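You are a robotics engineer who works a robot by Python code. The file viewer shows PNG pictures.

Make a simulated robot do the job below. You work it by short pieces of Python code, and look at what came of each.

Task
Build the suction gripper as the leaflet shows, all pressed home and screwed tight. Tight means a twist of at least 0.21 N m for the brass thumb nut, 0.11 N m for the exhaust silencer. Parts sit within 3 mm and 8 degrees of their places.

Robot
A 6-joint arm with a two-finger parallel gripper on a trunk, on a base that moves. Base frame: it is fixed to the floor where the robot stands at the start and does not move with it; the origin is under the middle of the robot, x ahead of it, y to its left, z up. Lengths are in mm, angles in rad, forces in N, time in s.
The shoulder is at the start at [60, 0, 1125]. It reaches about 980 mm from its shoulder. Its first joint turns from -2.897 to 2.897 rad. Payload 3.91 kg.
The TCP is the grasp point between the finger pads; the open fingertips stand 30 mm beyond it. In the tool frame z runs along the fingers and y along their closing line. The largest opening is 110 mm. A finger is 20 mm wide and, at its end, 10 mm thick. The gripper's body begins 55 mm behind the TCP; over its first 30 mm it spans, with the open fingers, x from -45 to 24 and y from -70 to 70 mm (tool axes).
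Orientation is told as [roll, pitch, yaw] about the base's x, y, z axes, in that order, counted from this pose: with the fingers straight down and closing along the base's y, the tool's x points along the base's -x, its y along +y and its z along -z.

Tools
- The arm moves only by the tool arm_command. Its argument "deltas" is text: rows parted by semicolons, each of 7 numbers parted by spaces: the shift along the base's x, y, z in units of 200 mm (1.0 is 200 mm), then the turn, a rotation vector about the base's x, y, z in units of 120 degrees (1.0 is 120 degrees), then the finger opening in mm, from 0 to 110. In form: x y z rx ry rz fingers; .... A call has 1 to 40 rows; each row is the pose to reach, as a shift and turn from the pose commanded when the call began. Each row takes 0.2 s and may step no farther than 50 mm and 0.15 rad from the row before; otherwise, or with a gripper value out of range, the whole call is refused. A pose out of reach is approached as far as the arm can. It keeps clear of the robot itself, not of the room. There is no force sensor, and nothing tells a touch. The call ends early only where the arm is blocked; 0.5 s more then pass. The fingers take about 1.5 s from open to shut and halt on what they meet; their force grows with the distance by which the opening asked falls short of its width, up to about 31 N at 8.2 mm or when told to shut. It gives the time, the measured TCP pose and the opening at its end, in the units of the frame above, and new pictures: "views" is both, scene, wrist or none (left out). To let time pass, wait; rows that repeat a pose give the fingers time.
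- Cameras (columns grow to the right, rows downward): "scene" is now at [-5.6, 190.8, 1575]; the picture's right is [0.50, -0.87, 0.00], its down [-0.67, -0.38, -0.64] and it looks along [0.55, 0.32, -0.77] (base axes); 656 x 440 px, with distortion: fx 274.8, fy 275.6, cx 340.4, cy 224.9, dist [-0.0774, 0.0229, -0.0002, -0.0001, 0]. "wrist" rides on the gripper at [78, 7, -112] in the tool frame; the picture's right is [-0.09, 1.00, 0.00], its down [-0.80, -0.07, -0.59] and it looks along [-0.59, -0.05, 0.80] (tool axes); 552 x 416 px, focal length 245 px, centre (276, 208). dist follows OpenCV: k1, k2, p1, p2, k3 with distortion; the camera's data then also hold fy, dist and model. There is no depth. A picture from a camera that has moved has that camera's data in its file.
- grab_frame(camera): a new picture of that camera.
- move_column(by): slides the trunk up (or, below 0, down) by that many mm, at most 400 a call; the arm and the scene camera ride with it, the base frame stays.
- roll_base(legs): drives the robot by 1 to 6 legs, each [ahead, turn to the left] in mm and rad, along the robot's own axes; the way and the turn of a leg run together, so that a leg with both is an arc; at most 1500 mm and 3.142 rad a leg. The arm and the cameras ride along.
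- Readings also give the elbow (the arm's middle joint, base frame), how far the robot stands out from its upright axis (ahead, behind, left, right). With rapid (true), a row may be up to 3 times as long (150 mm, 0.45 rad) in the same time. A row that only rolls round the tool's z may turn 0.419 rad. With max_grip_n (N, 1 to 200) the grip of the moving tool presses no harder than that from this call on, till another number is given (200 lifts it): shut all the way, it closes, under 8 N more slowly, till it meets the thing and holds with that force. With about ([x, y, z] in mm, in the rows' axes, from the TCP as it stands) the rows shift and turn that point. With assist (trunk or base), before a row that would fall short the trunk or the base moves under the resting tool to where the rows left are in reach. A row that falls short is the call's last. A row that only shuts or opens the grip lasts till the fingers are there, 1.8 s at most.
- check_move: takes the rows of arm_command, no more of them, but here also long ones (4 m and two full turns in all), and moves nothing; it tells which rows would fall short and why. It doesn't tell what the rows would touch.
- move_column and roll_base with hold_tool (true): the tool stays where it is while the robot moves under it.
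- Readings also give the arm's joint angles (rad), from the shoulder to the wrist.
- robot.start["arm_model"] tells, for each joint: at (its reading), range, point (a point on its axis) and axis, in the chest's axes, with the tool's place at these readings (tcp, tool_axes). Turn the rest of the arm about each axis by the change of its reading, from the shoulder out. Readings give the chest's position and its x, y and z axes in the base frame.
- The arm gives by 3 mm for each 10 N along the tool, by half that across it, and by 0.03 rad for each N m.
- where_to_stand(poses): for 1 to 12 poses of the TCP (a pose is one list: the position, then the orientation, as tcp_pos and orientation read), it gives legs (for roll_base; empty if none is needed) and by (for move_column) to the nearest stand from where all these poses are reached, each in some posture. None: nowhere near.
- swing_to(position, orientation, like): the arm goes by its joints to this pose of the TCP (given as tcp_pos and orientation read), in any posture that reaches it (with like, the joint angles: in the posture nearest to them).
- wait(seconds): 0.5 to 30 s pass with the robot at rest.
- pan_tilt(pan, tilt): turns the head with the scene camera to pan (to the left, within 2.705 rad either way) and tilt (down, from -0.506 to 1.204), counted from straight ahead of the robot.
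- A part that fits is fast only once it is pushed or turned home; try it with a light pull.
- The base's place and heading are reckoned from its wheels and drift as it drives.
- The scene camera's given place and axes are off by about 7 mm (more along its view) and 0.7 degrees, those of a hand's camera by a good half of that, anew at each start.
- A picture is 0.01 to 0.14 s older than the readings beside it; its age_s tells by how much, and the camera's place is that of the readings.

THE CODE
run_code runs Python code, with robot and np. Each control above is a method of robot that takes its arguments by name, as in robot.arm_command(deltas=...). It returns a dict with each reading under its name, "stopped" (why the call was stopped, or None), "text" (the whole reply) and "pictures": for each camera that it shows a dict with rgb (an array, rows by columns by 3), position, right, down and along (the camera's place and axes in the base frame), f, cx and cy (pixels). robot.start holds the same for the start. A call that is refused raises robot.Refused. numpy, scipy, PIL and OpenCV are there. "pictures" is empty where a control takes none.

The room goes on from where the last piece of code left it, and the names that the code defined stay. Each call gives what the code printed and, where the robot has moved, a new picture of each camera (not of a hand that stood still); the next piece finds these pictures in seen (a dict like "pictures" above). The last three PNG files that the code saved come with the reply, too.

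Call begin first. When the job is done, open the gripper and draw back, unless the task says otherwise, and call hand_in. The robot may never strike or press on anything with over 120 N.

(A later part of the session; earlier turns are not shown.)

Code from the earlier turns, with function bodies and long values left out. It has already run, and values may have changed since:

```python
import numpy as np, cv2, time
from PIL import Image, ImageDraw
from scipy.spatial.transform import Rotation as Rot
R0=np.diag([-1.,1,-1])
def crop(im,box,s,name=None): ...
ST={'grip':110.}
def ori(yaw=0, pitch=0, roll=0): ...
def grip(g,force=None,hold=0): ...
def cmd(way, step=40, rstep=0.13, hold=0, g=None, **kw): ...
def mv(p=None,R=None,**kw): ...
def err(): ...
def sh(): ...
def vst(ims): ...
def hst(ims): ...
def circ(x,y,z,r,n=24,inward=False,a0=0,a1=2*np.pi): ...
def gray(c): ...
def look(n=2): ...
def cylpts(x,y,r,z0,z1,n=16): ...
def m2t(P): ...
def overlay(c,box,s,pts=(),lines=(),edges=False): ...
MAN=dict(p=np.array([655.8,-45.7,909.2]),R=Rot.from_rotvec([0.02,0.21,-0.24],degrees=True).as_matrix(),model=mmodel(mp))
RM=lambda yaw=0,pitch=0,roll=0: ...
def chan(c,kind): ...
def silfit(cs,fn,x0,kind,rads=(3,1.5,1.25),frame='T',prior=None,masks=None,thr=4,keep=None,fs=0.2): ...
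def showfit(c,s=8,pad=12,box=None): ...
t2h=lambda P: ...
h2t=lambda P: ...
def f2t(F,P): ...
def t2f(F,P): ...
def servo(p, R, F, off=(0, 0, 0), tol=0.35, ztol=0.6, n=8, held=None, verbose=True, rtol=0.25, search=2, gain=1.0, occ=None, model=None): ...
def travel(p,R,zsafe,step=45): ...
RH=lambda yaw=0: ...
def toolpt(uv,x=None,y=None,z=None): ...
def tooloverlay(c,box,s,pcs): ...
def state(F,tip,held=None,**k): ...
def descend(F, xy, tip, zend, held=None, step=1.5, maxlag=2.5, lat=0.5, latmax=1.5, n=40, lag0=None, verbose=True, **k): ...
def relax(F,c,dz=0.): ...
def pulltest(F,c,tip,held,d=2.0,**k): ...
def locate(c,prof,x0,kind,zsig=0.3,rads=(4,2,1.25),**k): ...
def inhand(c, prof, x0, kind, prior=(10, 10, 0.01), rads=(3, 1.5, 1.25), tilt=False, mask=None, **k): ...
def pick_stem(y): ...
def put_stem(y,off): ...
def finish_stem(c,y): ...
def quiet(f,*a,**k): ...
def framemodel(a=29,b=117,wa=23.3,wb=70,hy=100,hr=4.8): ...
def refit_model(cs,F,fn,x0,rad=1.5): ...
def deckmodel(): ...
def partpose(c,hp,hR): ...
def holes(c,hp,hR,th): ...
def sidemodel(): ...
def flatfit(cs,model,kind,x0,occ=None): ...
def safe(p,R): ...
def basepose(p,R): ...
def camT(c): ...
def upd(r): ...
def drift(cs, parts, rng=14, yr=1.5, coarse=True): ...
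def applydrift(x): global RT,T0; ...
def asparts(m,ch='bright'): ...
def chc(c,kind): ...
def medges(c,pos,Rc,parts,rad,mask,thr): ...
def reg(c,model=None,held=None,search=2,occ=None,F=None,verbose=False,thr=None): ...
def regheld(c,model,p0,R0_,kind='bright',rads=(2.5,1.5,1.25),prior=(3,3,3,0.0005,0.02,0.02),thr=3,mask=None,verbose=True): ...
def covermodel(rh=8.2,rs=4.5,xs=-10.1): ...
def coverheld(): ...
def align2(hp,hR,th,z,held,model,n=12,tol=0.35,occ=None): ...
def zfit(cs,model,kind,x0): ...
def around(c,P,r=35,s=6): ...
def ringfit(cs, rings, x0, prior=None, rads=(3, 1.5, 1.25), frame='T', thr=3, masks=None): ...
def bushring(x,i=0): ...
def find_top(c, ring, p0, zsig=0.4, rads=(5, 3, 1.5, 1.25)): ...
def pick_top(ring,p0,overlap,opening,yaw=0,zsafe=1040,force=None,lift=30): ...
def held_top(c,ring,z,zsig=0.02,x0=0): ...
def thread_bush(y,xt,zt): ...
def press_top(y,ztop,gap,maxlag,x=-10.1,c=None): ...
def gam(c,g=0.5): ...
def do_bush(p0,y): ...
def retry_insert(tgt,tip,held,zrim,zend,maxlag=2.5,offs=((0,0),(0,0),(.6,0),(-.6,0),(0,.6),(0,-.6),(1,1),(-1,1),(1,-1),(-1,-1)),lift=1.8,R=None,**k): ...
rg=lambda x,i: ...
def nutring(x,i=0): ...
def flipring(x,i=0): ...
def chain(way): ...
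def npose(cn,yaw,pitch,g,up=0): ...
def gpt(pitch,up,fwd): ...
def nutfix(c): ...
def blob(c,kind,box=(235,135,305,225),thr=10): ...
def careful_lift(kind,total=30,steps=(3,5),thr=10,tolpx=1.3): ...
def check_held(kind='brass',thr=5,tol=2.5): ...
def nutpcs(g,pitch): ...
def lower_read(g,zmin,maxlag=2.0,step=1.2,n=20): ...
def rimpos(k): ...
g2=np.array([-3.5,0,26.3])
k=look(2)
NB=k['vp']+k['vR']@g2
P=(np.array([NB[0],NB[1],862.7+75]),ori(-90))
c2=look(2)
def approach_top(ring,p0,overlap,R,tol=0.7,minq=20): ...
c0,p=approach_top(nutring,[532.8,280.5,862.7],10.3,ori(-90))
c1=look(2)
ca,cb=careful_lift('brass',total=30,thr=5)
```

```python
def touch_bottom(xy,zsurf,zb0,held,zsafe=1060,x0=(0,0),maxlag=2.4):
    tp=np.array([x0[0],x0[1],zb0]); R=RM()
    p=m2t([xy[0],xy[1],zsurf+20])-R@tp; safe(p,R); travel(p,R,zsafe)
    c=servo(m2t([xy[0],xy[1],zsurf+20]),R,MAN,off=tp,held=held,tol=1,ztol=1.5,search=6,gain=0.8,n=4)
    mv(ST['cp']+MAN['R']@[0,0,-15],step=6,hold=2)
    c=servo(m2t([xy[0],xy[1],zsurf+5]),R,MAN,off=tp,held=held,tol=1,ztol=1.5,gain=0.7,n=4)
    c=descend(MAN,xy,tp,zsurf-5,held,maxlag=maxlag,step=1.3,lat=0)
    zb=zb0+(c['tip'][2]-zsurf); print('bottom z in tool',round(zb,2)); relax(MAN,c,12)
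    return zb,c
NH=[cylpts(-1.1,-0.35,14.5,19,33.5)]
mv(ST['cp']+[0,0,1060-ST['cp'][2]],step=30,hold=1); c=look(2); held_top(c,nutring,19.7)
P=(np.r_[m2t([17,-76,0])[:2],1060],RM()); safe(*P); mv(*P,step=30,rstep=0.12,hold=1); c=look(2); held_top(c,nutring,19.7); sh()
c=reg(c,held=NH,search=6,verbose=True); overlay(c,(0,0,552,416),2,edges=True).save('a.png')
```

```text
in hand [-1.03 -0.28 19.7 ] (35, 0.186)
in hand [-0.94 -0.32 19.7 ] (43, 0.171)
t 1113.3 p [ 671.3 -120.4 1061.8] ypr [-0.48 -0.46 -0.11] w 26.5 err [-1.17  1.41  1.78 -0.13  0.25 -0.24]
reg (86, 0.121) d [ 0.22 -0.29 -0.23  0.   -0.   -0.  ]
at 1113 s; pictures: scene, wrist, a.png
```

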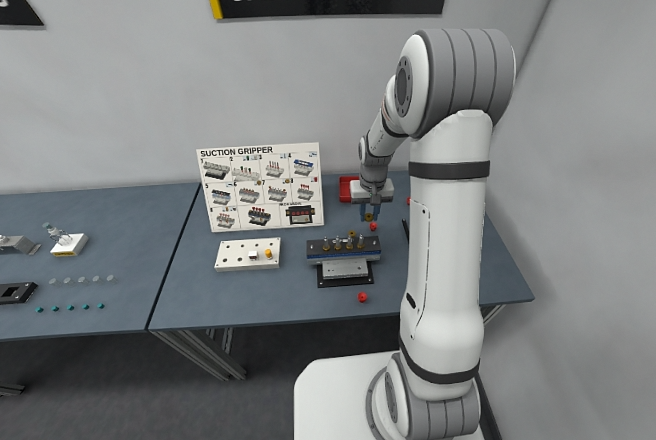

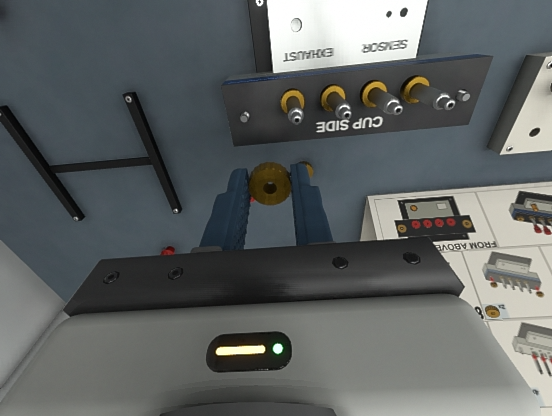

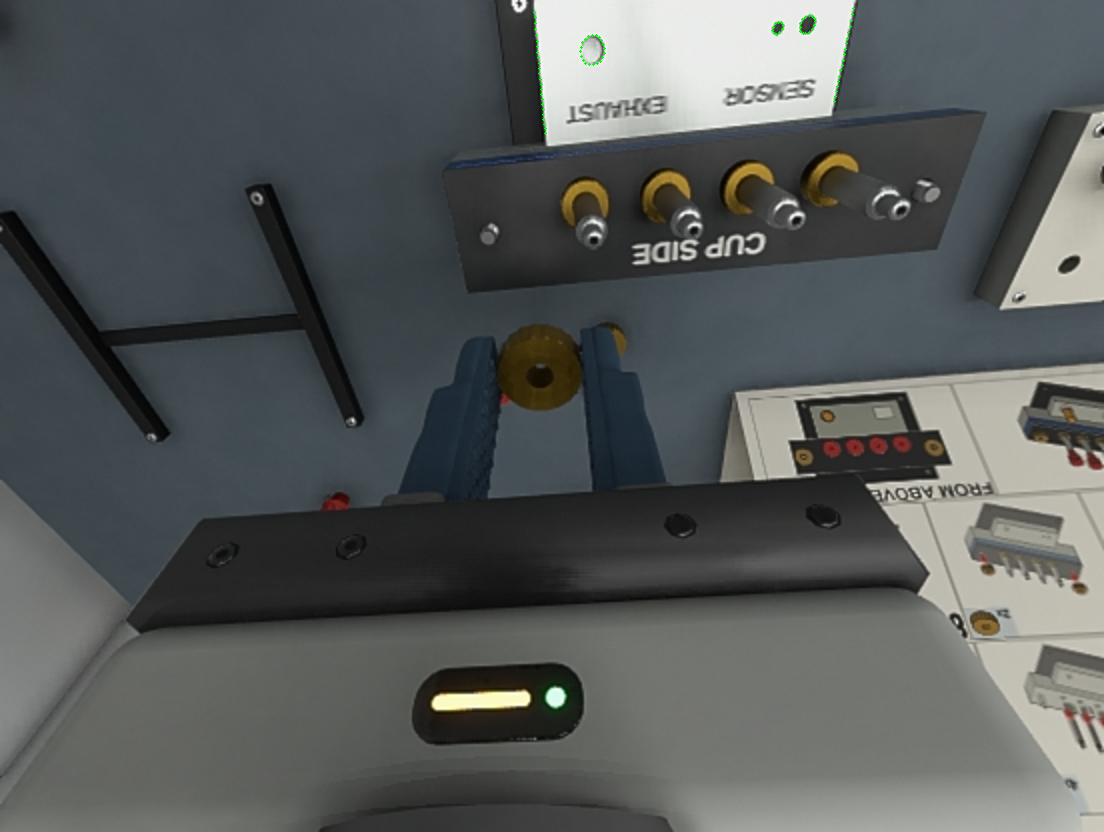

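```python
zb,c=touch_bottom((17,-76),22.25,32.7,NH,x0=(-1.05,-0.33))
c=look(3); hx=held_top(c,nutring,zb-13.0)
showfit(c,6,box=(196,110,356,240)).save('a.png')
```

```text
servo 1 e [ 0.49  0.24 -0.65] ang 0.35 (77, 0.113)
servo 1 e [-0.47 -0.58  0.39] ang 0.35 (69, 0.091)
  tip [ 17.47 -75.41  26.87] give [0. 0. 0.] w 26.5 69
  tip [ 16.75 -75.32  25.58] give [-0.71  0.09  0.02] w 26.5 70
  tip [ 16.9  -75.33  24.65] give [-0.57  0.09  0.39] w 26.5 70
  tip [ 15.87 -75.18  23.82] give [-1.59  0.23  0.85] w 26.5 74
  tip [ 16.11 -75.14  22.14] give [-1.36  0.27  0.47] w 26.5 72
  tip [ 16.1  -75.17  22.05] give [-1.37  0.24  1.68] w 26.5 72
  tip [ 16.11 -75.16  22.03] give [-1.35  0.25  2.97] w 26.5 72
descend contact tip [ 16.11 -75.16  22.03] give [-1.35  0.25  2.97]
bottom z in tool 32.48
in hand [-0.83 -0.27 19.48] (38, 0.204)
at 1123 s; pictures: scene, wrist, a.png
```

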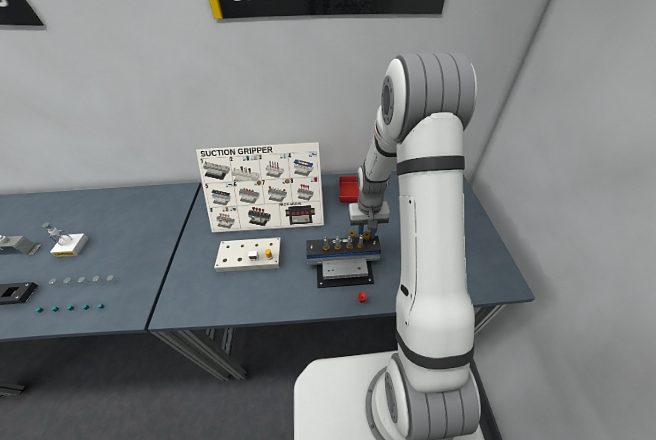

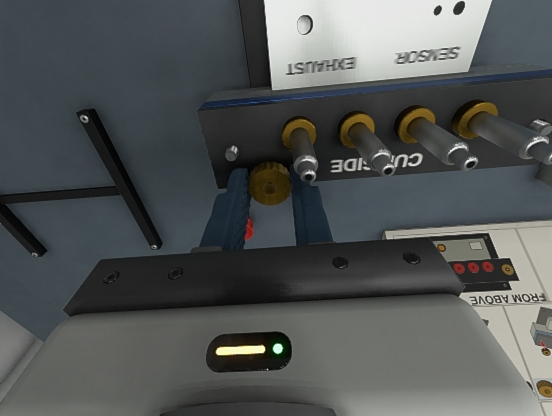

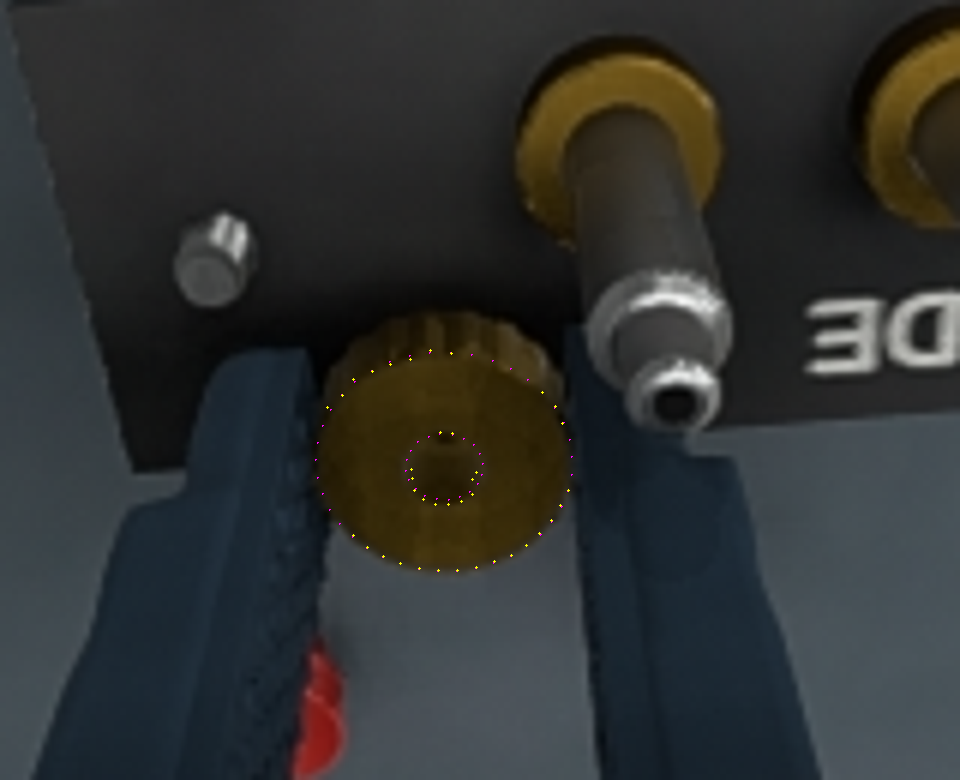

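```python
c=reg(look(4),held=NH)
I1=overlay(c,(212,135,252,175),14,pts=[m2t(circ(0,-100.1,29,3.3,24)[0]),m2t(circ(0,-100.1,22.25,4,24)[0])])
tip=np.array([-0.9,-0.3,32.48]); SY=-100.1
c=state(MAN,tip,NH); mv(ST['cp']+MAN['R']@[0,0,38-c['tip'][2]],step=6,hold=1)
mv(ST['cp']+MAN['R']@[0-c['tip'][0],SY-c['tip'][1],0],step=10,hold=2)
c=servo(m2t([0,SY,36]),RM(),MAN,off=tip,held=NH,tol=0.7,ztol=1,gain=0.8)
c=servo(m2t([0,SY,31]),RM(),MAN,off=tip,held=NH,tol=0.3,ztol=0.8,gain=0.7,n=10)
I2=overlay(c,(230,135,310,215),7,pts=[m2t(circ(0,-100.1,22.25,4,24)[0])])
hst([I1,I2]).save('a.png')
```

```text
servo 0 e [-0.11 -0.53 -0.75] ang 0.31 (120, 0.109)
servo 8 e [-0.16  0.08  0.01] ang 0.35 (117, 0.113)
at 1130 s; pictures: scene, wrist, a.png
```

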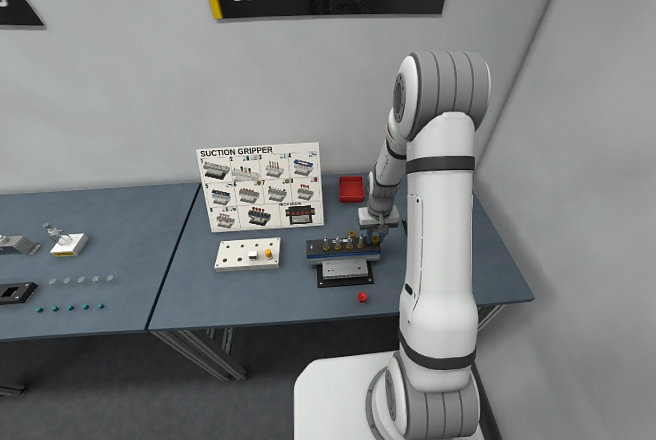

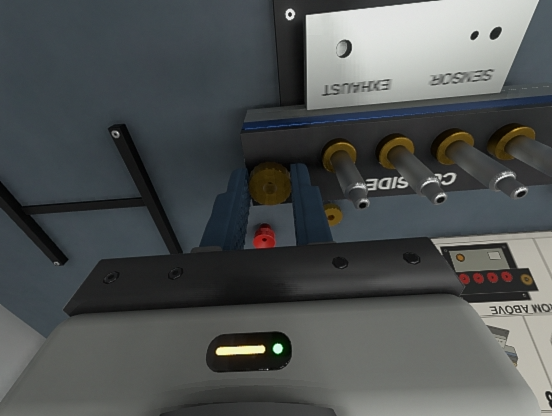

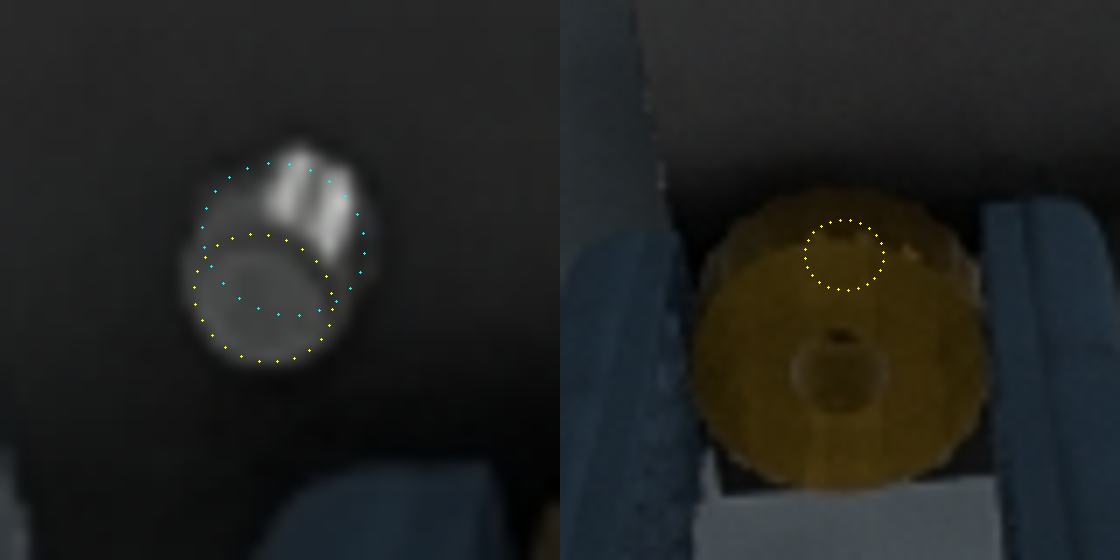

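```python
c=descend(MAN,(0,SY),tip,22,NH,maxlag=2.3,step=1.0,lat=0.3,latmax=1.0); lag0=c['lag0'].copy(); print(lag0)
crop(c,(210,125,330,225),7).save('a.png'); print(ST['q'],ST['r']["joints allow a turn about the tool's z of"])
```

```text
tip [   0.17 -100.18   30.99] give [0. 0. 0.] w 26.5 117
  tip [   0.35 -100.11   30.16] give [0.24 0.05 0.17] w 26.5 116
  tip [  -0.15 -100.09   28.6 ] give [-0.17  0.07 -0.4 ] w 26.5 118
  tip [  -0.02 -100.35   27.8 ] give [-0.08 -0.19 -0.2 ] w 26.7 117
  tip [  -0.   -100.35   27.72] give [-0.07 -0.27  0.72] w 26.4 116
  tip [  -0.   -100.35   27.66] give [-0.07 -0.34  1.67] w 26.4 116
  tip [  -0.   -100.35   27.67] give [-0.07 -0.42  2.68] w 26.4 116
descend contact tip [  -0.   -100.35   27.67] give [-0.07 -0.42  2.68]
[-1.181 -0.11   1.519]
[ 0.052  0.599  0.     2.058 -0.005  0.485 -0.037] [2.967, -2.967]
at 1134 s; pictures: scene, wrist, a.png
```

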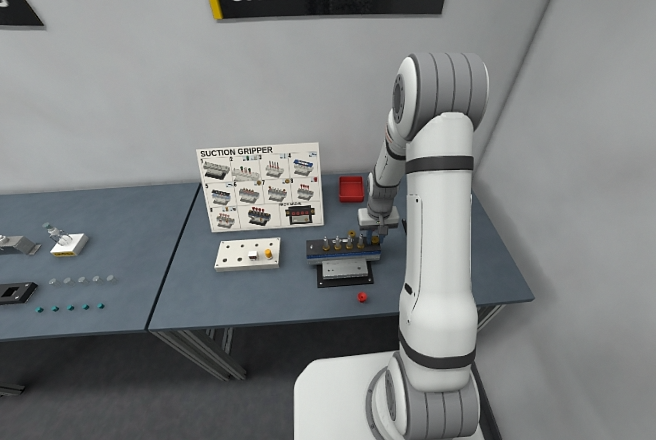

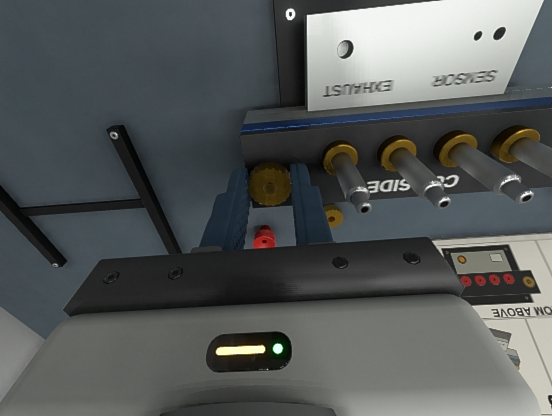

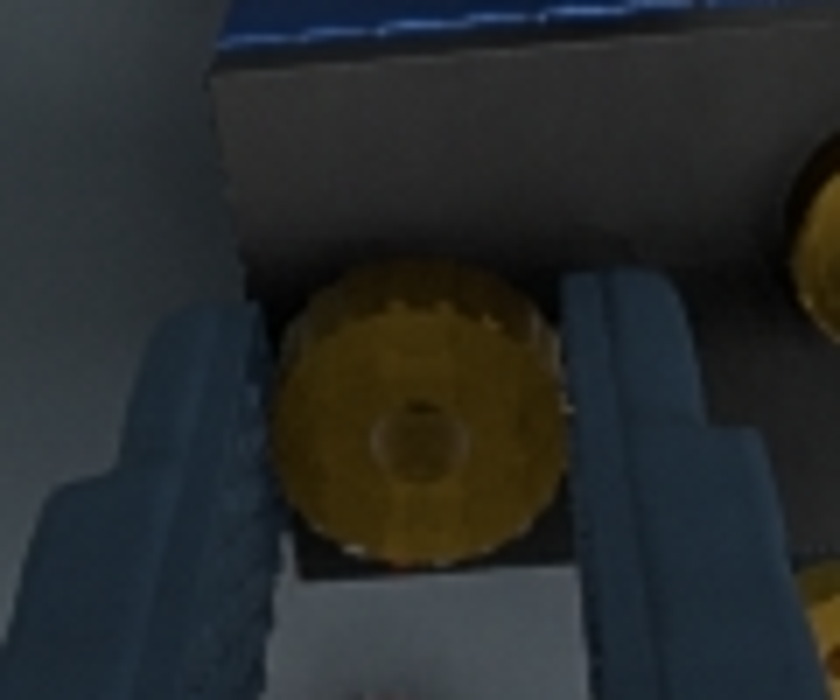

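```python
def cyaw(): return np.degrees(np.arctan2(*( (MAN['R'].T@ST['cR']@R0.T)[[1,0],0] )))
def turn(dyaw,tip,dz=0,rstep=0.14,hold=1,dxy=(0,0),**kw):
    # roll about the manifold's z through the tool point 'tip'
    P0=ST['cp']+ST['cR']@tip; n=max(1,int(np.ceil(abs(np.radians(dyaw))/rstep-1e-6))); ax=MAN['R'][:,2]; way=[]
    for i in range(1,n+1):
        R=Rot.from_rotvec(ax*np.radians(dyaw)*i/n).as_matrix()@ST['cR']; way.append((P0+(ax*dz+MAN['R']@np.r_[dxy,0])*i/n-R@tip,R))
    assert abs(dyaw)<179
    return cmd(way,rstep=rstep+0.01,hold=hold,**kw)
def vyaw(c): return np.degrees(np.arctan2(*( (MAN['R'].T@c['vR']@R0.T)[[1,0],0] )))
def rep(c): print('yaw cmd %.1f vis %.1f'%(cyaw(),vyaw(c)),'tip',c['tip'].round(2),'give',(c['lag']-lag0).round(2),'w',ST['w'],c['fit'])
SC=[]
for i in range(3):
    turn(-30,tip,hold=2); c=state(MAN,tip,NH); rep(c); SC.append(c)
hst([crop(c,(200,115,340,235),3.5) for c in SC]).save('a.png')
```

```text
yaw cmd -29.6 vis -29.8 tip [  -0.04 -100.33   27.82] give [-0.11 -0.4   2.82] w 26.4 (47, 0.078)
yaw cmd -59.6 vis -59.7 tip [  -0.35 -100.58   26.71] give [-0.42 -0.65  1.72] w 26.4 (57, 0.08)
yaw cmd -89.6 vis -89.7 tip [  -0.26 -100.36   27.53] give [-0.32 -0.43  2.54] w 26.4 (73, 0.072)
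at 1138 s; pictures: scene, wrist, a.png
```

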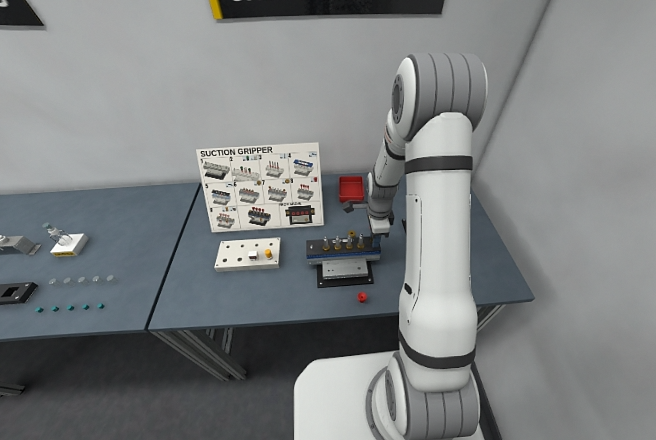

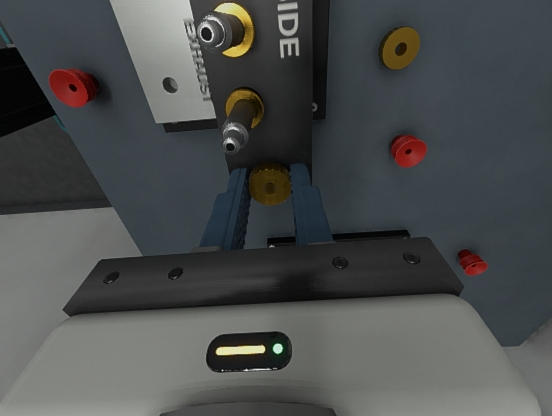

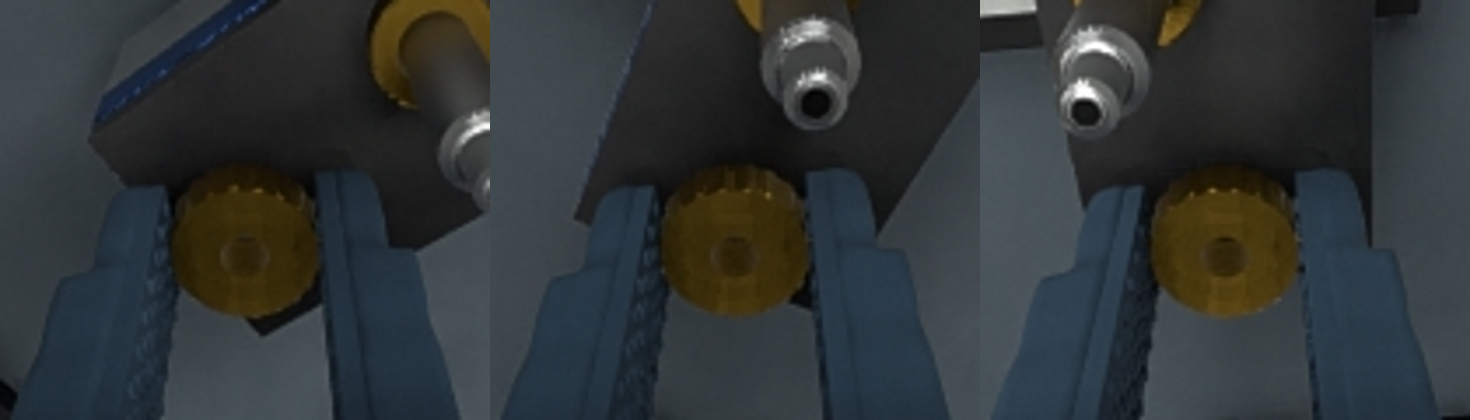

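```python
def rd(tip,n=3):
    # tool point by the arm's readings alone (several noisy readings)
    P=[]
    for i in range(n):
        mv(hold=0); k=look(1); P.append(t2f(MAN,k['rp']+k['rR']@tip))
    p=np.mean(P,0); return p,p-t2f(MAN,ST['cp']+ST['cR']@tip)
SC=[]
for i in range(2):
    turn(-35,tip,hold=2); c=state(MAN,tip,NH); rep(c); SC.append(c); print('   read',[a.round(2) for a in rd(tip)])
print(ST['r']["joints allow a turn about the tool's z of"])
hst([overlay(c,(100,0,452,260),2,edges=True) for c in SC]).save('a.png')
```

```text
yaw cmd -124.6 vis -124.9 tip [  -0.46 -100.36   27.15] give [-0.52 -0.43  2.16] w 26.4 (76, 0.057)
   read [array([ -0.64, -99.42,  26.85]), array([-1.89,  0.41,  3.38])]
yaw cmd -159.6 vis -159.9 tip [  -0.96 -100.07   26.89] give [-1.03 -0.14  1.9 ] w 26.4 (53, 0.08)
   read [array([ -1.04, -99.49,  26.32]), array([-2.28,  0.33,  2.85])]
[0.175, -5.76]
at 1143 s; pictures: scene, wrist, a.png
```

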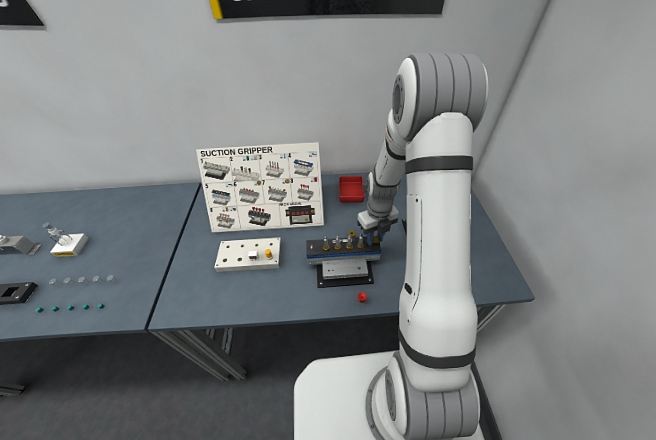

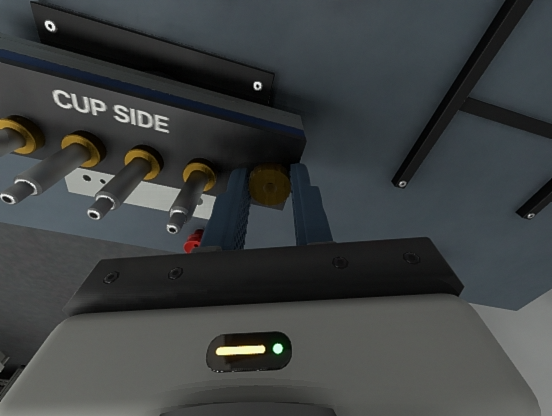

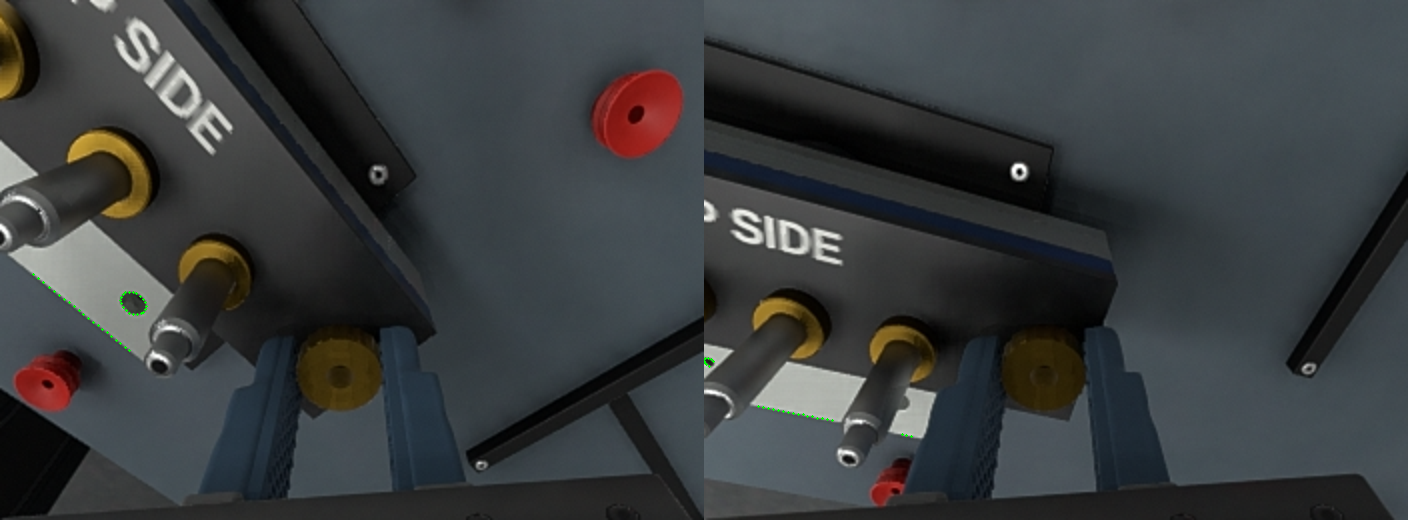

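```python
ca=state(MAN,tip,NH); rep(ca); out=[ca]
for dz in (2.0,1.5,1.0):
    mv(ST['cp']+MAN['R']@[0,0,dz],step=2,hold=2); c=state(MAN,tip,NH); rep(c); out.append(c)
d=np.abs(gray(out[-1])-gray(ca)); hst([crop(ca,(100,60,400,260),2.5),Image.fromarray(np.clip(d*6,0,255).astype(np.uint8)).crop((100,60,400,260)).resize((750,500)).convert('RGB')]).save('a.png')
```

```text
yaw cmd -159.6 vis -159.9 tip [  -0.44 -100.17   27.17] give [-0.5  -0.24  2.18] w 26.4 (50, 0.115)
yaw cmd -159.6 vis -159.9 tip [  -0.45 -100.19   27.21] give [-0.52 -0.26  0.22] w 26.4 (51, 0.127)
yaw cmd -159.6 vis -160.0 tip [  -0.57 -100.38   27.33] give [-0.64 -0.45 -1.16] w 26.4 (54, 0.123)
yaw cmd -159.6 vis -160.0 tip [  -0.46 -100.46   27.32] give [-0.53 -0.53 -2.17] w 26.4 (54, 0.131)
at 1145 s; pictures: scene, wrist, a.png
```

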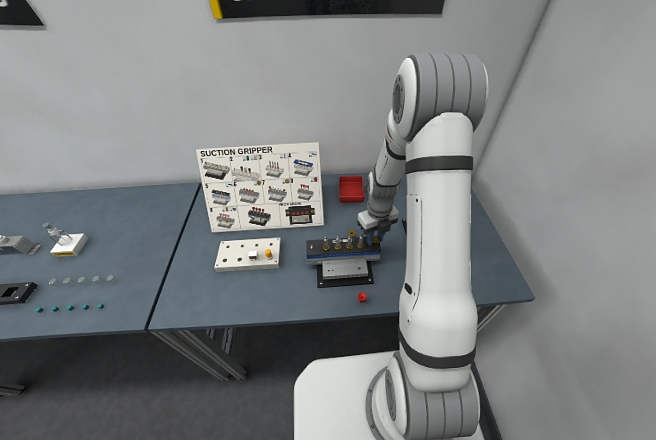

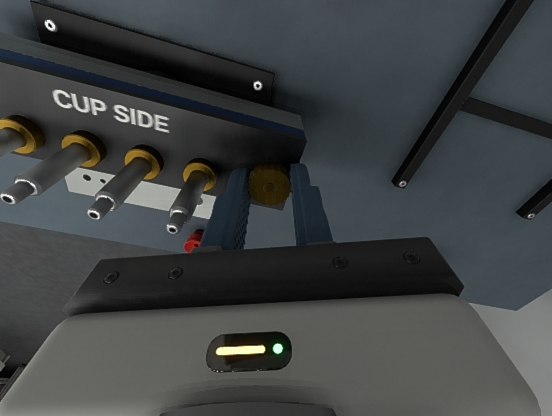

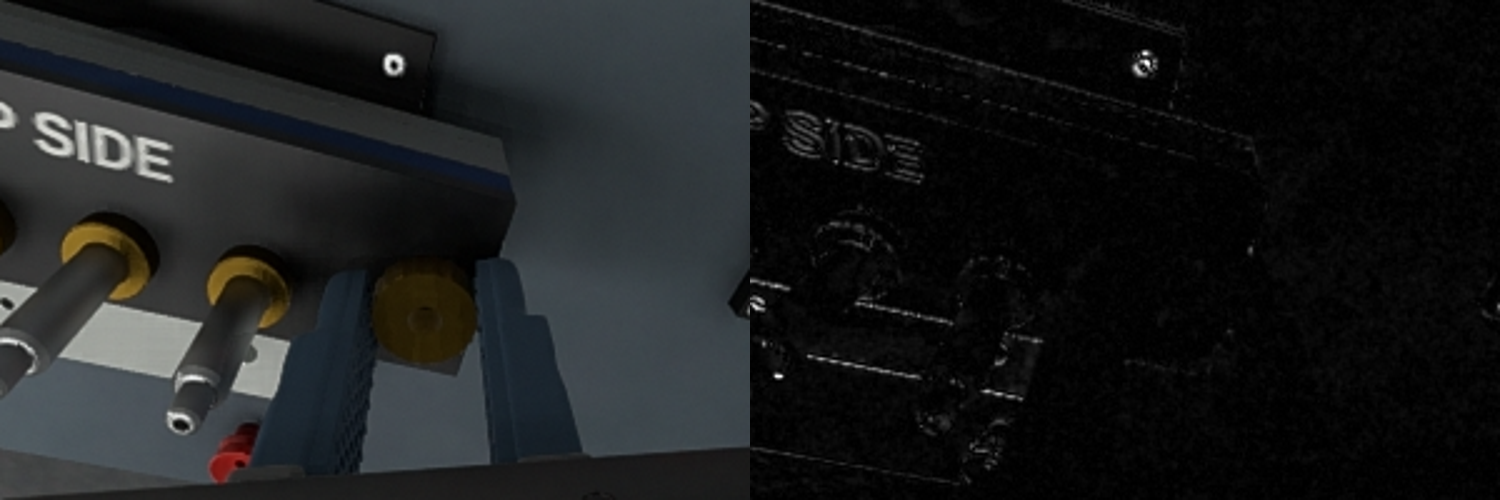

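```python
mv(ST['cp']+MAN['R']@[0,0,-2.2],step=3,hold=1); grip(36,hold=1)
T30=np.array([0,0,30.])
def roll_to(yaw,dz=0,rs=0.3,hold=1,**kw):
    # pure roll about the tool's own z (plus an optional small shift along z)
    d=yaw-cyaw(); n=int(np.ceil(abs(d)/170)); r=None
    for k in range(n):
        if dz==0:
            R=ST['cR']@Rot.from_euler('z',-d/n,degrees=True).as_matrix(); r=mv(ST['cp'],R,rstep=rs,hold=hold if k==n-1 else 0,**kw)
        else: r=turn(d/n,T30,dz/n,hold=hold if k==n-1 else 0,**kw)
        if r.get('stopped'): raise RuntimeError('stopped')
    return r
def nutz(c,sy,z0):
    def rg(x,i): 
        return [(f2t(MAN,P),N@MAN['R'].T,ch) for P,N,ch in nutring([0,sy,x[0]])]
    x,q=ringfit([c],rg,[z0],prior=[10],rads=(3,1.5,1.25)); return x[0],q
roll_to(0,hold=2)
NS=[cylpts(0,0,15,17,34)]
c=state(MAN,T30,NS); print(c['tip'].round(2),c['lag'].round(2),vyaw(c),c['fit']); print(nutz(c,SY,40))
showfit(c,6,box=(206,120,336,240)).save('a.png')
```

```text
[   0.67 -100.18   29.57] [-1.53 -0.4   1.32] -0.18719795725581315 (107, 0.117)
(np.float64(40.56277837119405), (55, 0.213))
at 1149 s; pictures: scene, wrist, a.png
```

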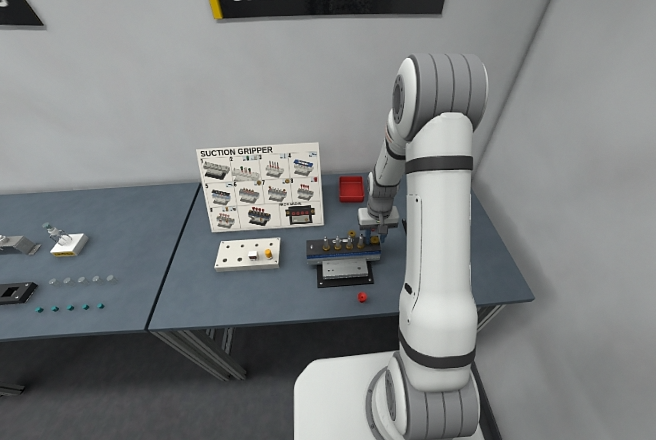

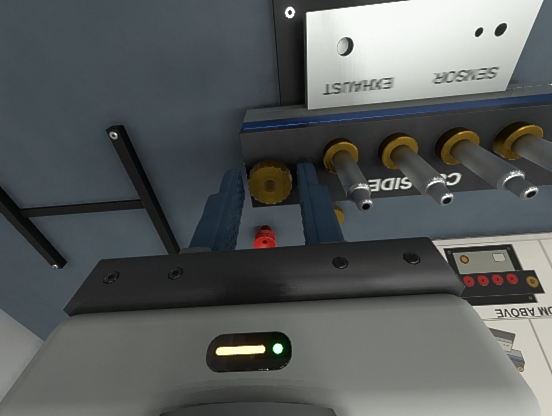

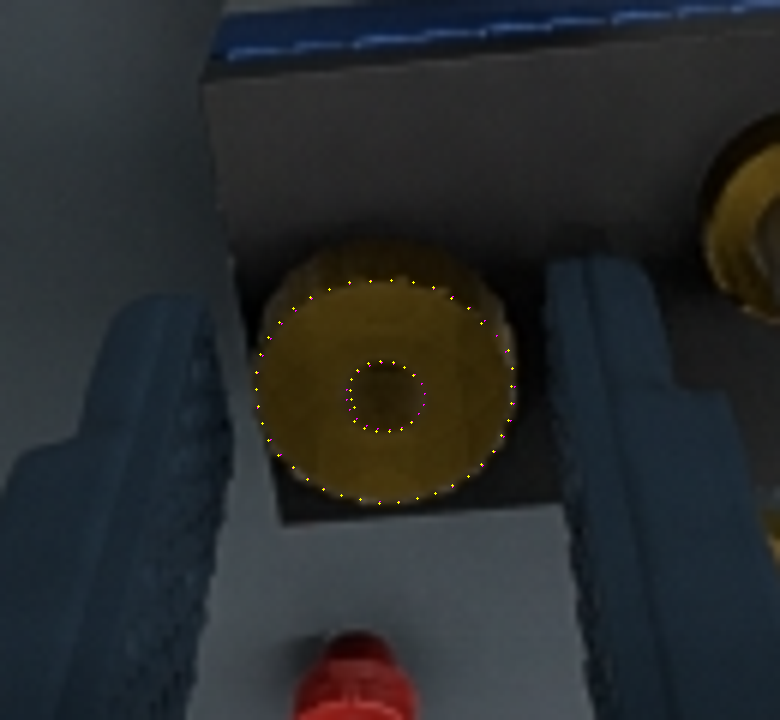

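```python
def centre(x,y,z,held,tol=0.5,ztol=0.5,n=6):
    return servo(m2t([x,y,z]),RM(),MAN,off=T30,held=held,tol=tol,ztol=ztol,gain=0.7,n=n,rtol=1.5)
def stroke(sy,ztop,y0,y1,pitch=1.25,force=22,pre=0.7,opening=36):
    centre(0,sy,ztop-10.2,NS)
    roll_to(y0); grip(0,force=force,hold=1); w0=ST['w']
    mv(ST['cp']-MAN['R'][:,2]*pre,hold=0)
    roll_to(0,dz=-pitch*y0/360,hold=2); c=state(MAN,T30,NS); z1=nutz(c,sy,ztop-pitch*y0/360); w1=ST['w']
    print('mid: tip',c['tip'].round(2),'lag',c['lag'].round(2),'yaw %.2f/%.2f'%(cyaw(),vyaw(c)),'nut top %.2f'%z1[0],z1[1],'w',w0,w1)
    roll_to(y1,dz=pitch*y1/360); w2=ST['w']; print('end err',err().round(2),w2)
    mv(ST['cp']+MAN['R'][:,2]*pre,hold=0); grip(opening,hold=1); roll_to(0,hold=2)
    c2=state(MAN,T30,NS); z2=nutz(c2,sy,z1[0]); print('after: nut top %.2f'%z2[0],z2[1],'tip',c2['tip'].round(2))
    return z2[0],c,c2
zt,c1,c2=stroke(SY,40.4,160,-160)
hst([showfit(c,5,box=(206,120,336,240)) for c in (c1,c2)]).save('a.png')
```

```text
servo 3 e [ 0.06 -0.07 -0.38] ang 0.41 (109, 0.092)
mid: tip [  -0.06 -100.03   29.87] lag [-1.15 -0.31  2.43] yaw 0.00/-0.43 nut top 39.69 (41, 0.215) w 27.4 27.4
end err [-1.84 -0.66  2.54  0.01 -0.01 -0.33] 27.4
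after: nut top 39.33 (57, 0.227) tip [ -0.96 -99.07  29.12]
at 1168 s; pictures: scene, wrist, a.png
```

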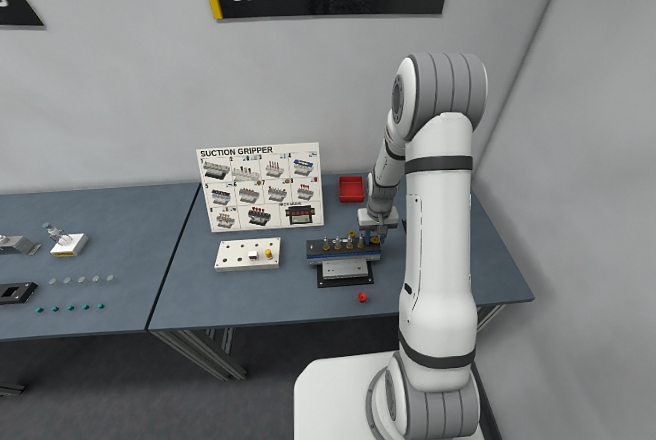

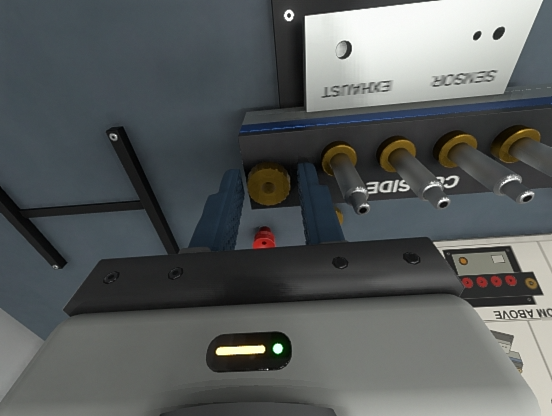

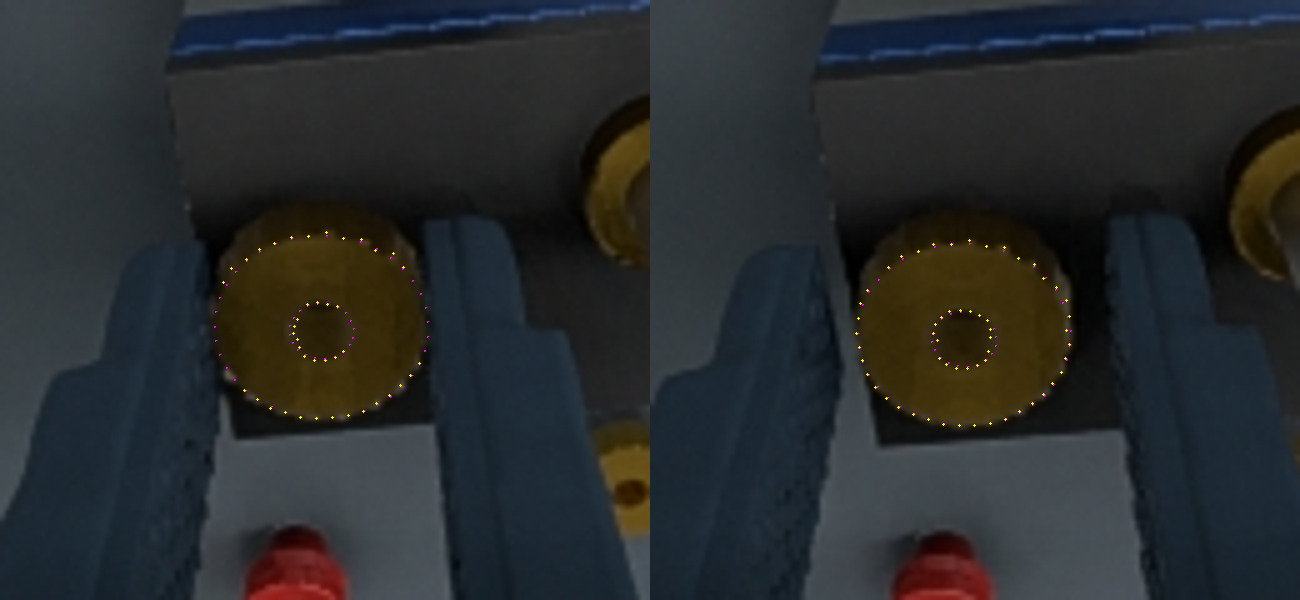

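```python
ims=[]
for i in range(2):
    zt,c1,c2=stroke(SY,zt,160,-160,pitch=1.3); ims.append(showfit(c2,5,box=(206,120,336,240)))
hst(ims).save('a.png')
```

```text
servo 5 e [ 0.16 -0.11  0.22] ang 0.39 (110, 0.123)
mid: tip [  -0.62 -100.03   29.75] lag [-2.82  0.21  3.16] yaw -0.00/-0.25 nut top 39.06 (36, 0.105) w 26.9 26.9
end err [-3.68 -0.61  2.61 -0.16  0.04 -0.27] 26.7
after: nut top 38.33 (57, 0.174) tip [  1.13 -99.78  27.85]
servo 6 e [ 0.31 -0.46  0.58] ang 0.4 (110, 0.104)
mid: tip [  -0.63 -100.02   26.2 ] lag [-1.71 -0.78  1.92] yaw -0.00/-0.20 nut top 37.57 (41, 0.204) w 27.0 26.8
end err [-2.2  -0.88  1.01  0.2  -0.05 -0.27] 26.8
after: nut top 37.07 (55, 0.227) tip [ -0.53 -98.3   26.23]
at 1210 s; pictures: scene, wrist, a.png
```

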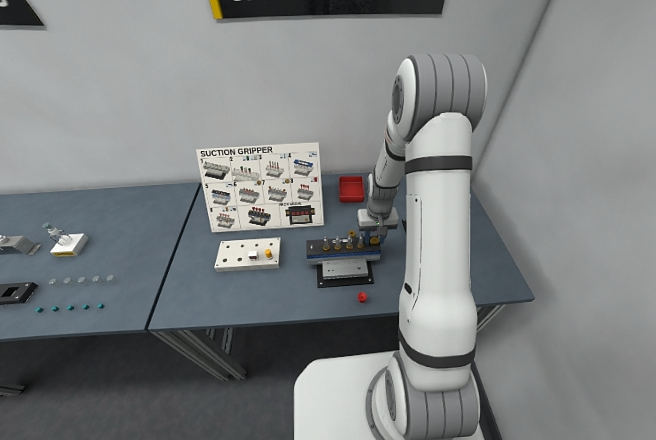

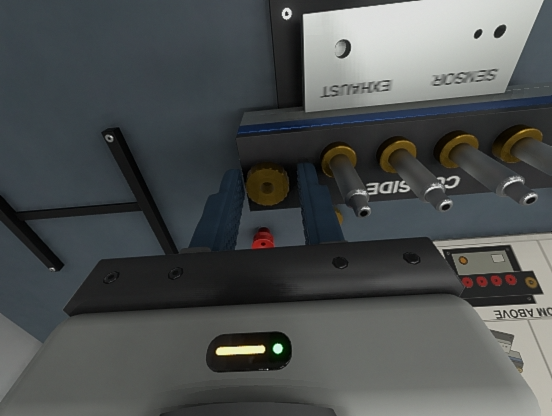

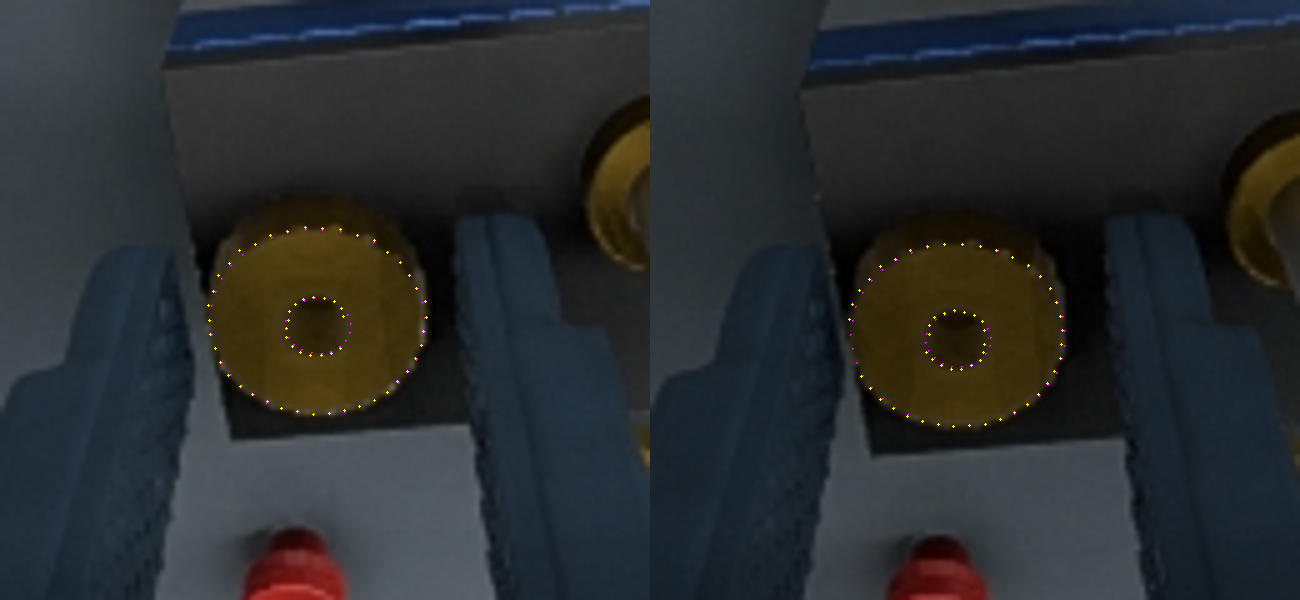

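```python
def stepstroke(sy,ztop,y0,y1,step=20,pitch=1.25,force=200,overlap=10.0,opening=36,x=0,held=None,stop=None):
    centre(x,sy,ztop-overlap,NS if held is None else held)
    roll_to(y0); grip(0,force=force,hold=1); L=[]; cs=[]
    ys=np.arange(y0,y1-0.01,-step)
    for i,y in enumerate(ys):
        if i: turn(-step,T30,-pitch*step/360,rstep=0.12,hold=1)
        k=look(1); ye=np.degrees(Rot.from_matrix(k['rR']@ST['cR'].T).as_rotvec()[2]); L.append((y,ST['w'],ye,(k['rp']-ST['cp'])[2])); cs.append(k)
        if stop is not None and stop(np.array(L)): break
    L=np.array(L); print('yaw ',L[:,0]); print('w   ',L[:,1]); print('yerr',L[:,2].round(2)); print('zlag',L[:,3].round(1))
    return L,cs
def nsheet(cs,cols=6,s=4,box=(240,152,300,212),g=0.6):
    ims=[crop(gam(c,g),box,s) for c in cs]; return vst([hst(ims[i:i+cols]) for i in range(0,len(ims),cols)])
slip=lambda L: len(L)>2 and np.ptp(L[1:,1])>0.55
L,cs=stepstroke(SY,zt,160,-160,stop=slip); nsheet(cs).save('a.png')
```

```text
servo 1 e [0.45 0.19 0.32] ang 0.51 (109, 0.106)
yaw  [ 160.  140.  120.  100.   80.   60.   40.   20.    0.  -20.  -40.  -60.  -80. -100. -120. -140. -160.]
w    [27. 27. 27. 27. 27. 27. 27. 27. 27. 27. 27. 27. 27. 27. 27. 27. 27.]
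yerr [-0.19 -0.32 -0.32 -0.14 -0.16 -0.2  -0.16 -0.02 -0.31 -0.38 -0.22 -0.18 -0.08 -0.4  -0.35 -0.2  -0.3 ]
zlag [ 0.5 -0.3  0.4  0.4  0.2  0.4  0.7  0.6  1.   1.   1.   0.3  0.7  0.7  1.1  1.4  0.6]
at 1228 s; pictures: scene, wrist, a.png
```

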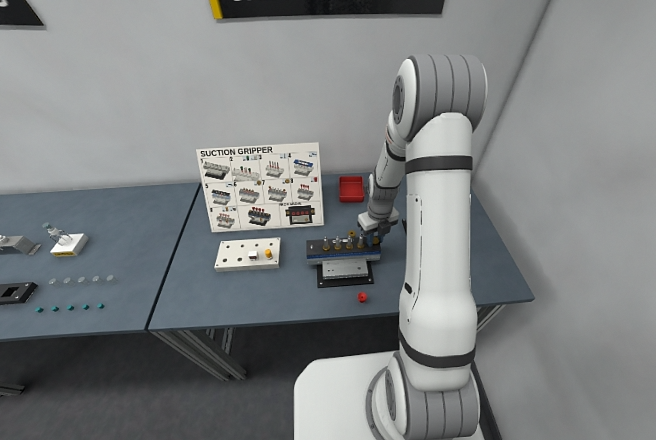

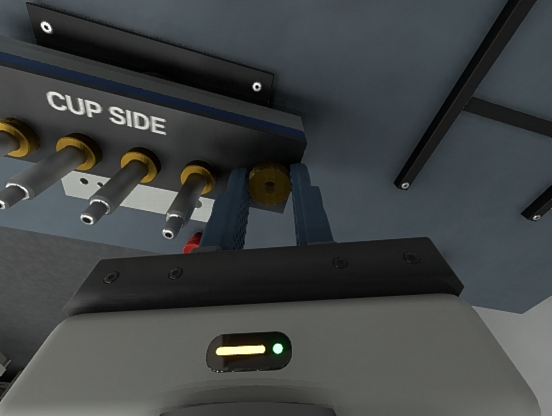

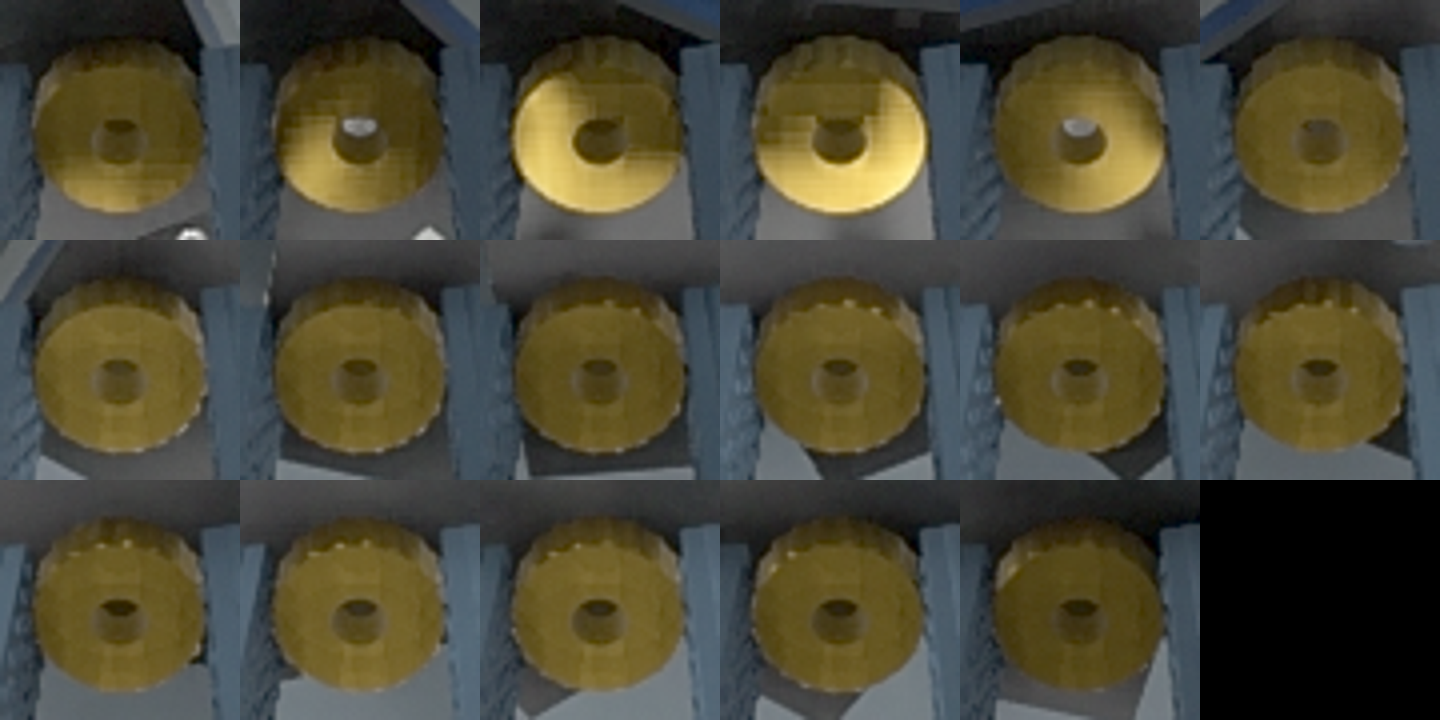

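```python
grip(36,hold=1); roll_to(0,hold=2); c=state(MAN,T30,NS); zt,q=nutz(c,SY,36); print('nut top',zt,q)
tight=lambda L: len(L)>3 and (np.ptp(L[1:,1])>0.55 or L[-3:,2].mean()>0.2)
L,cs=stepstroke(SY,zt,160,-160,step=10,stop=tight); nsheet(cs[-12:]).save('a.png')
```

```text
nut top 36.27188172971911 (58, 0.269)
servo 6 e [-0.86  0.32  0.93] ang 0.35 (103, 0.089)
yaw  [160. 150. 140. 130. 120. 110.]
w    [26.6 26.6 26.5 26.5 26.5 26.5]
yerr [-0.15 -0.2   0.05  0.22  0.12  0.43]
zlag [1.1 1.4 1.  1.6 1.1 0.5]
at 1244 s; pictures: scene, wrist, a.png
```

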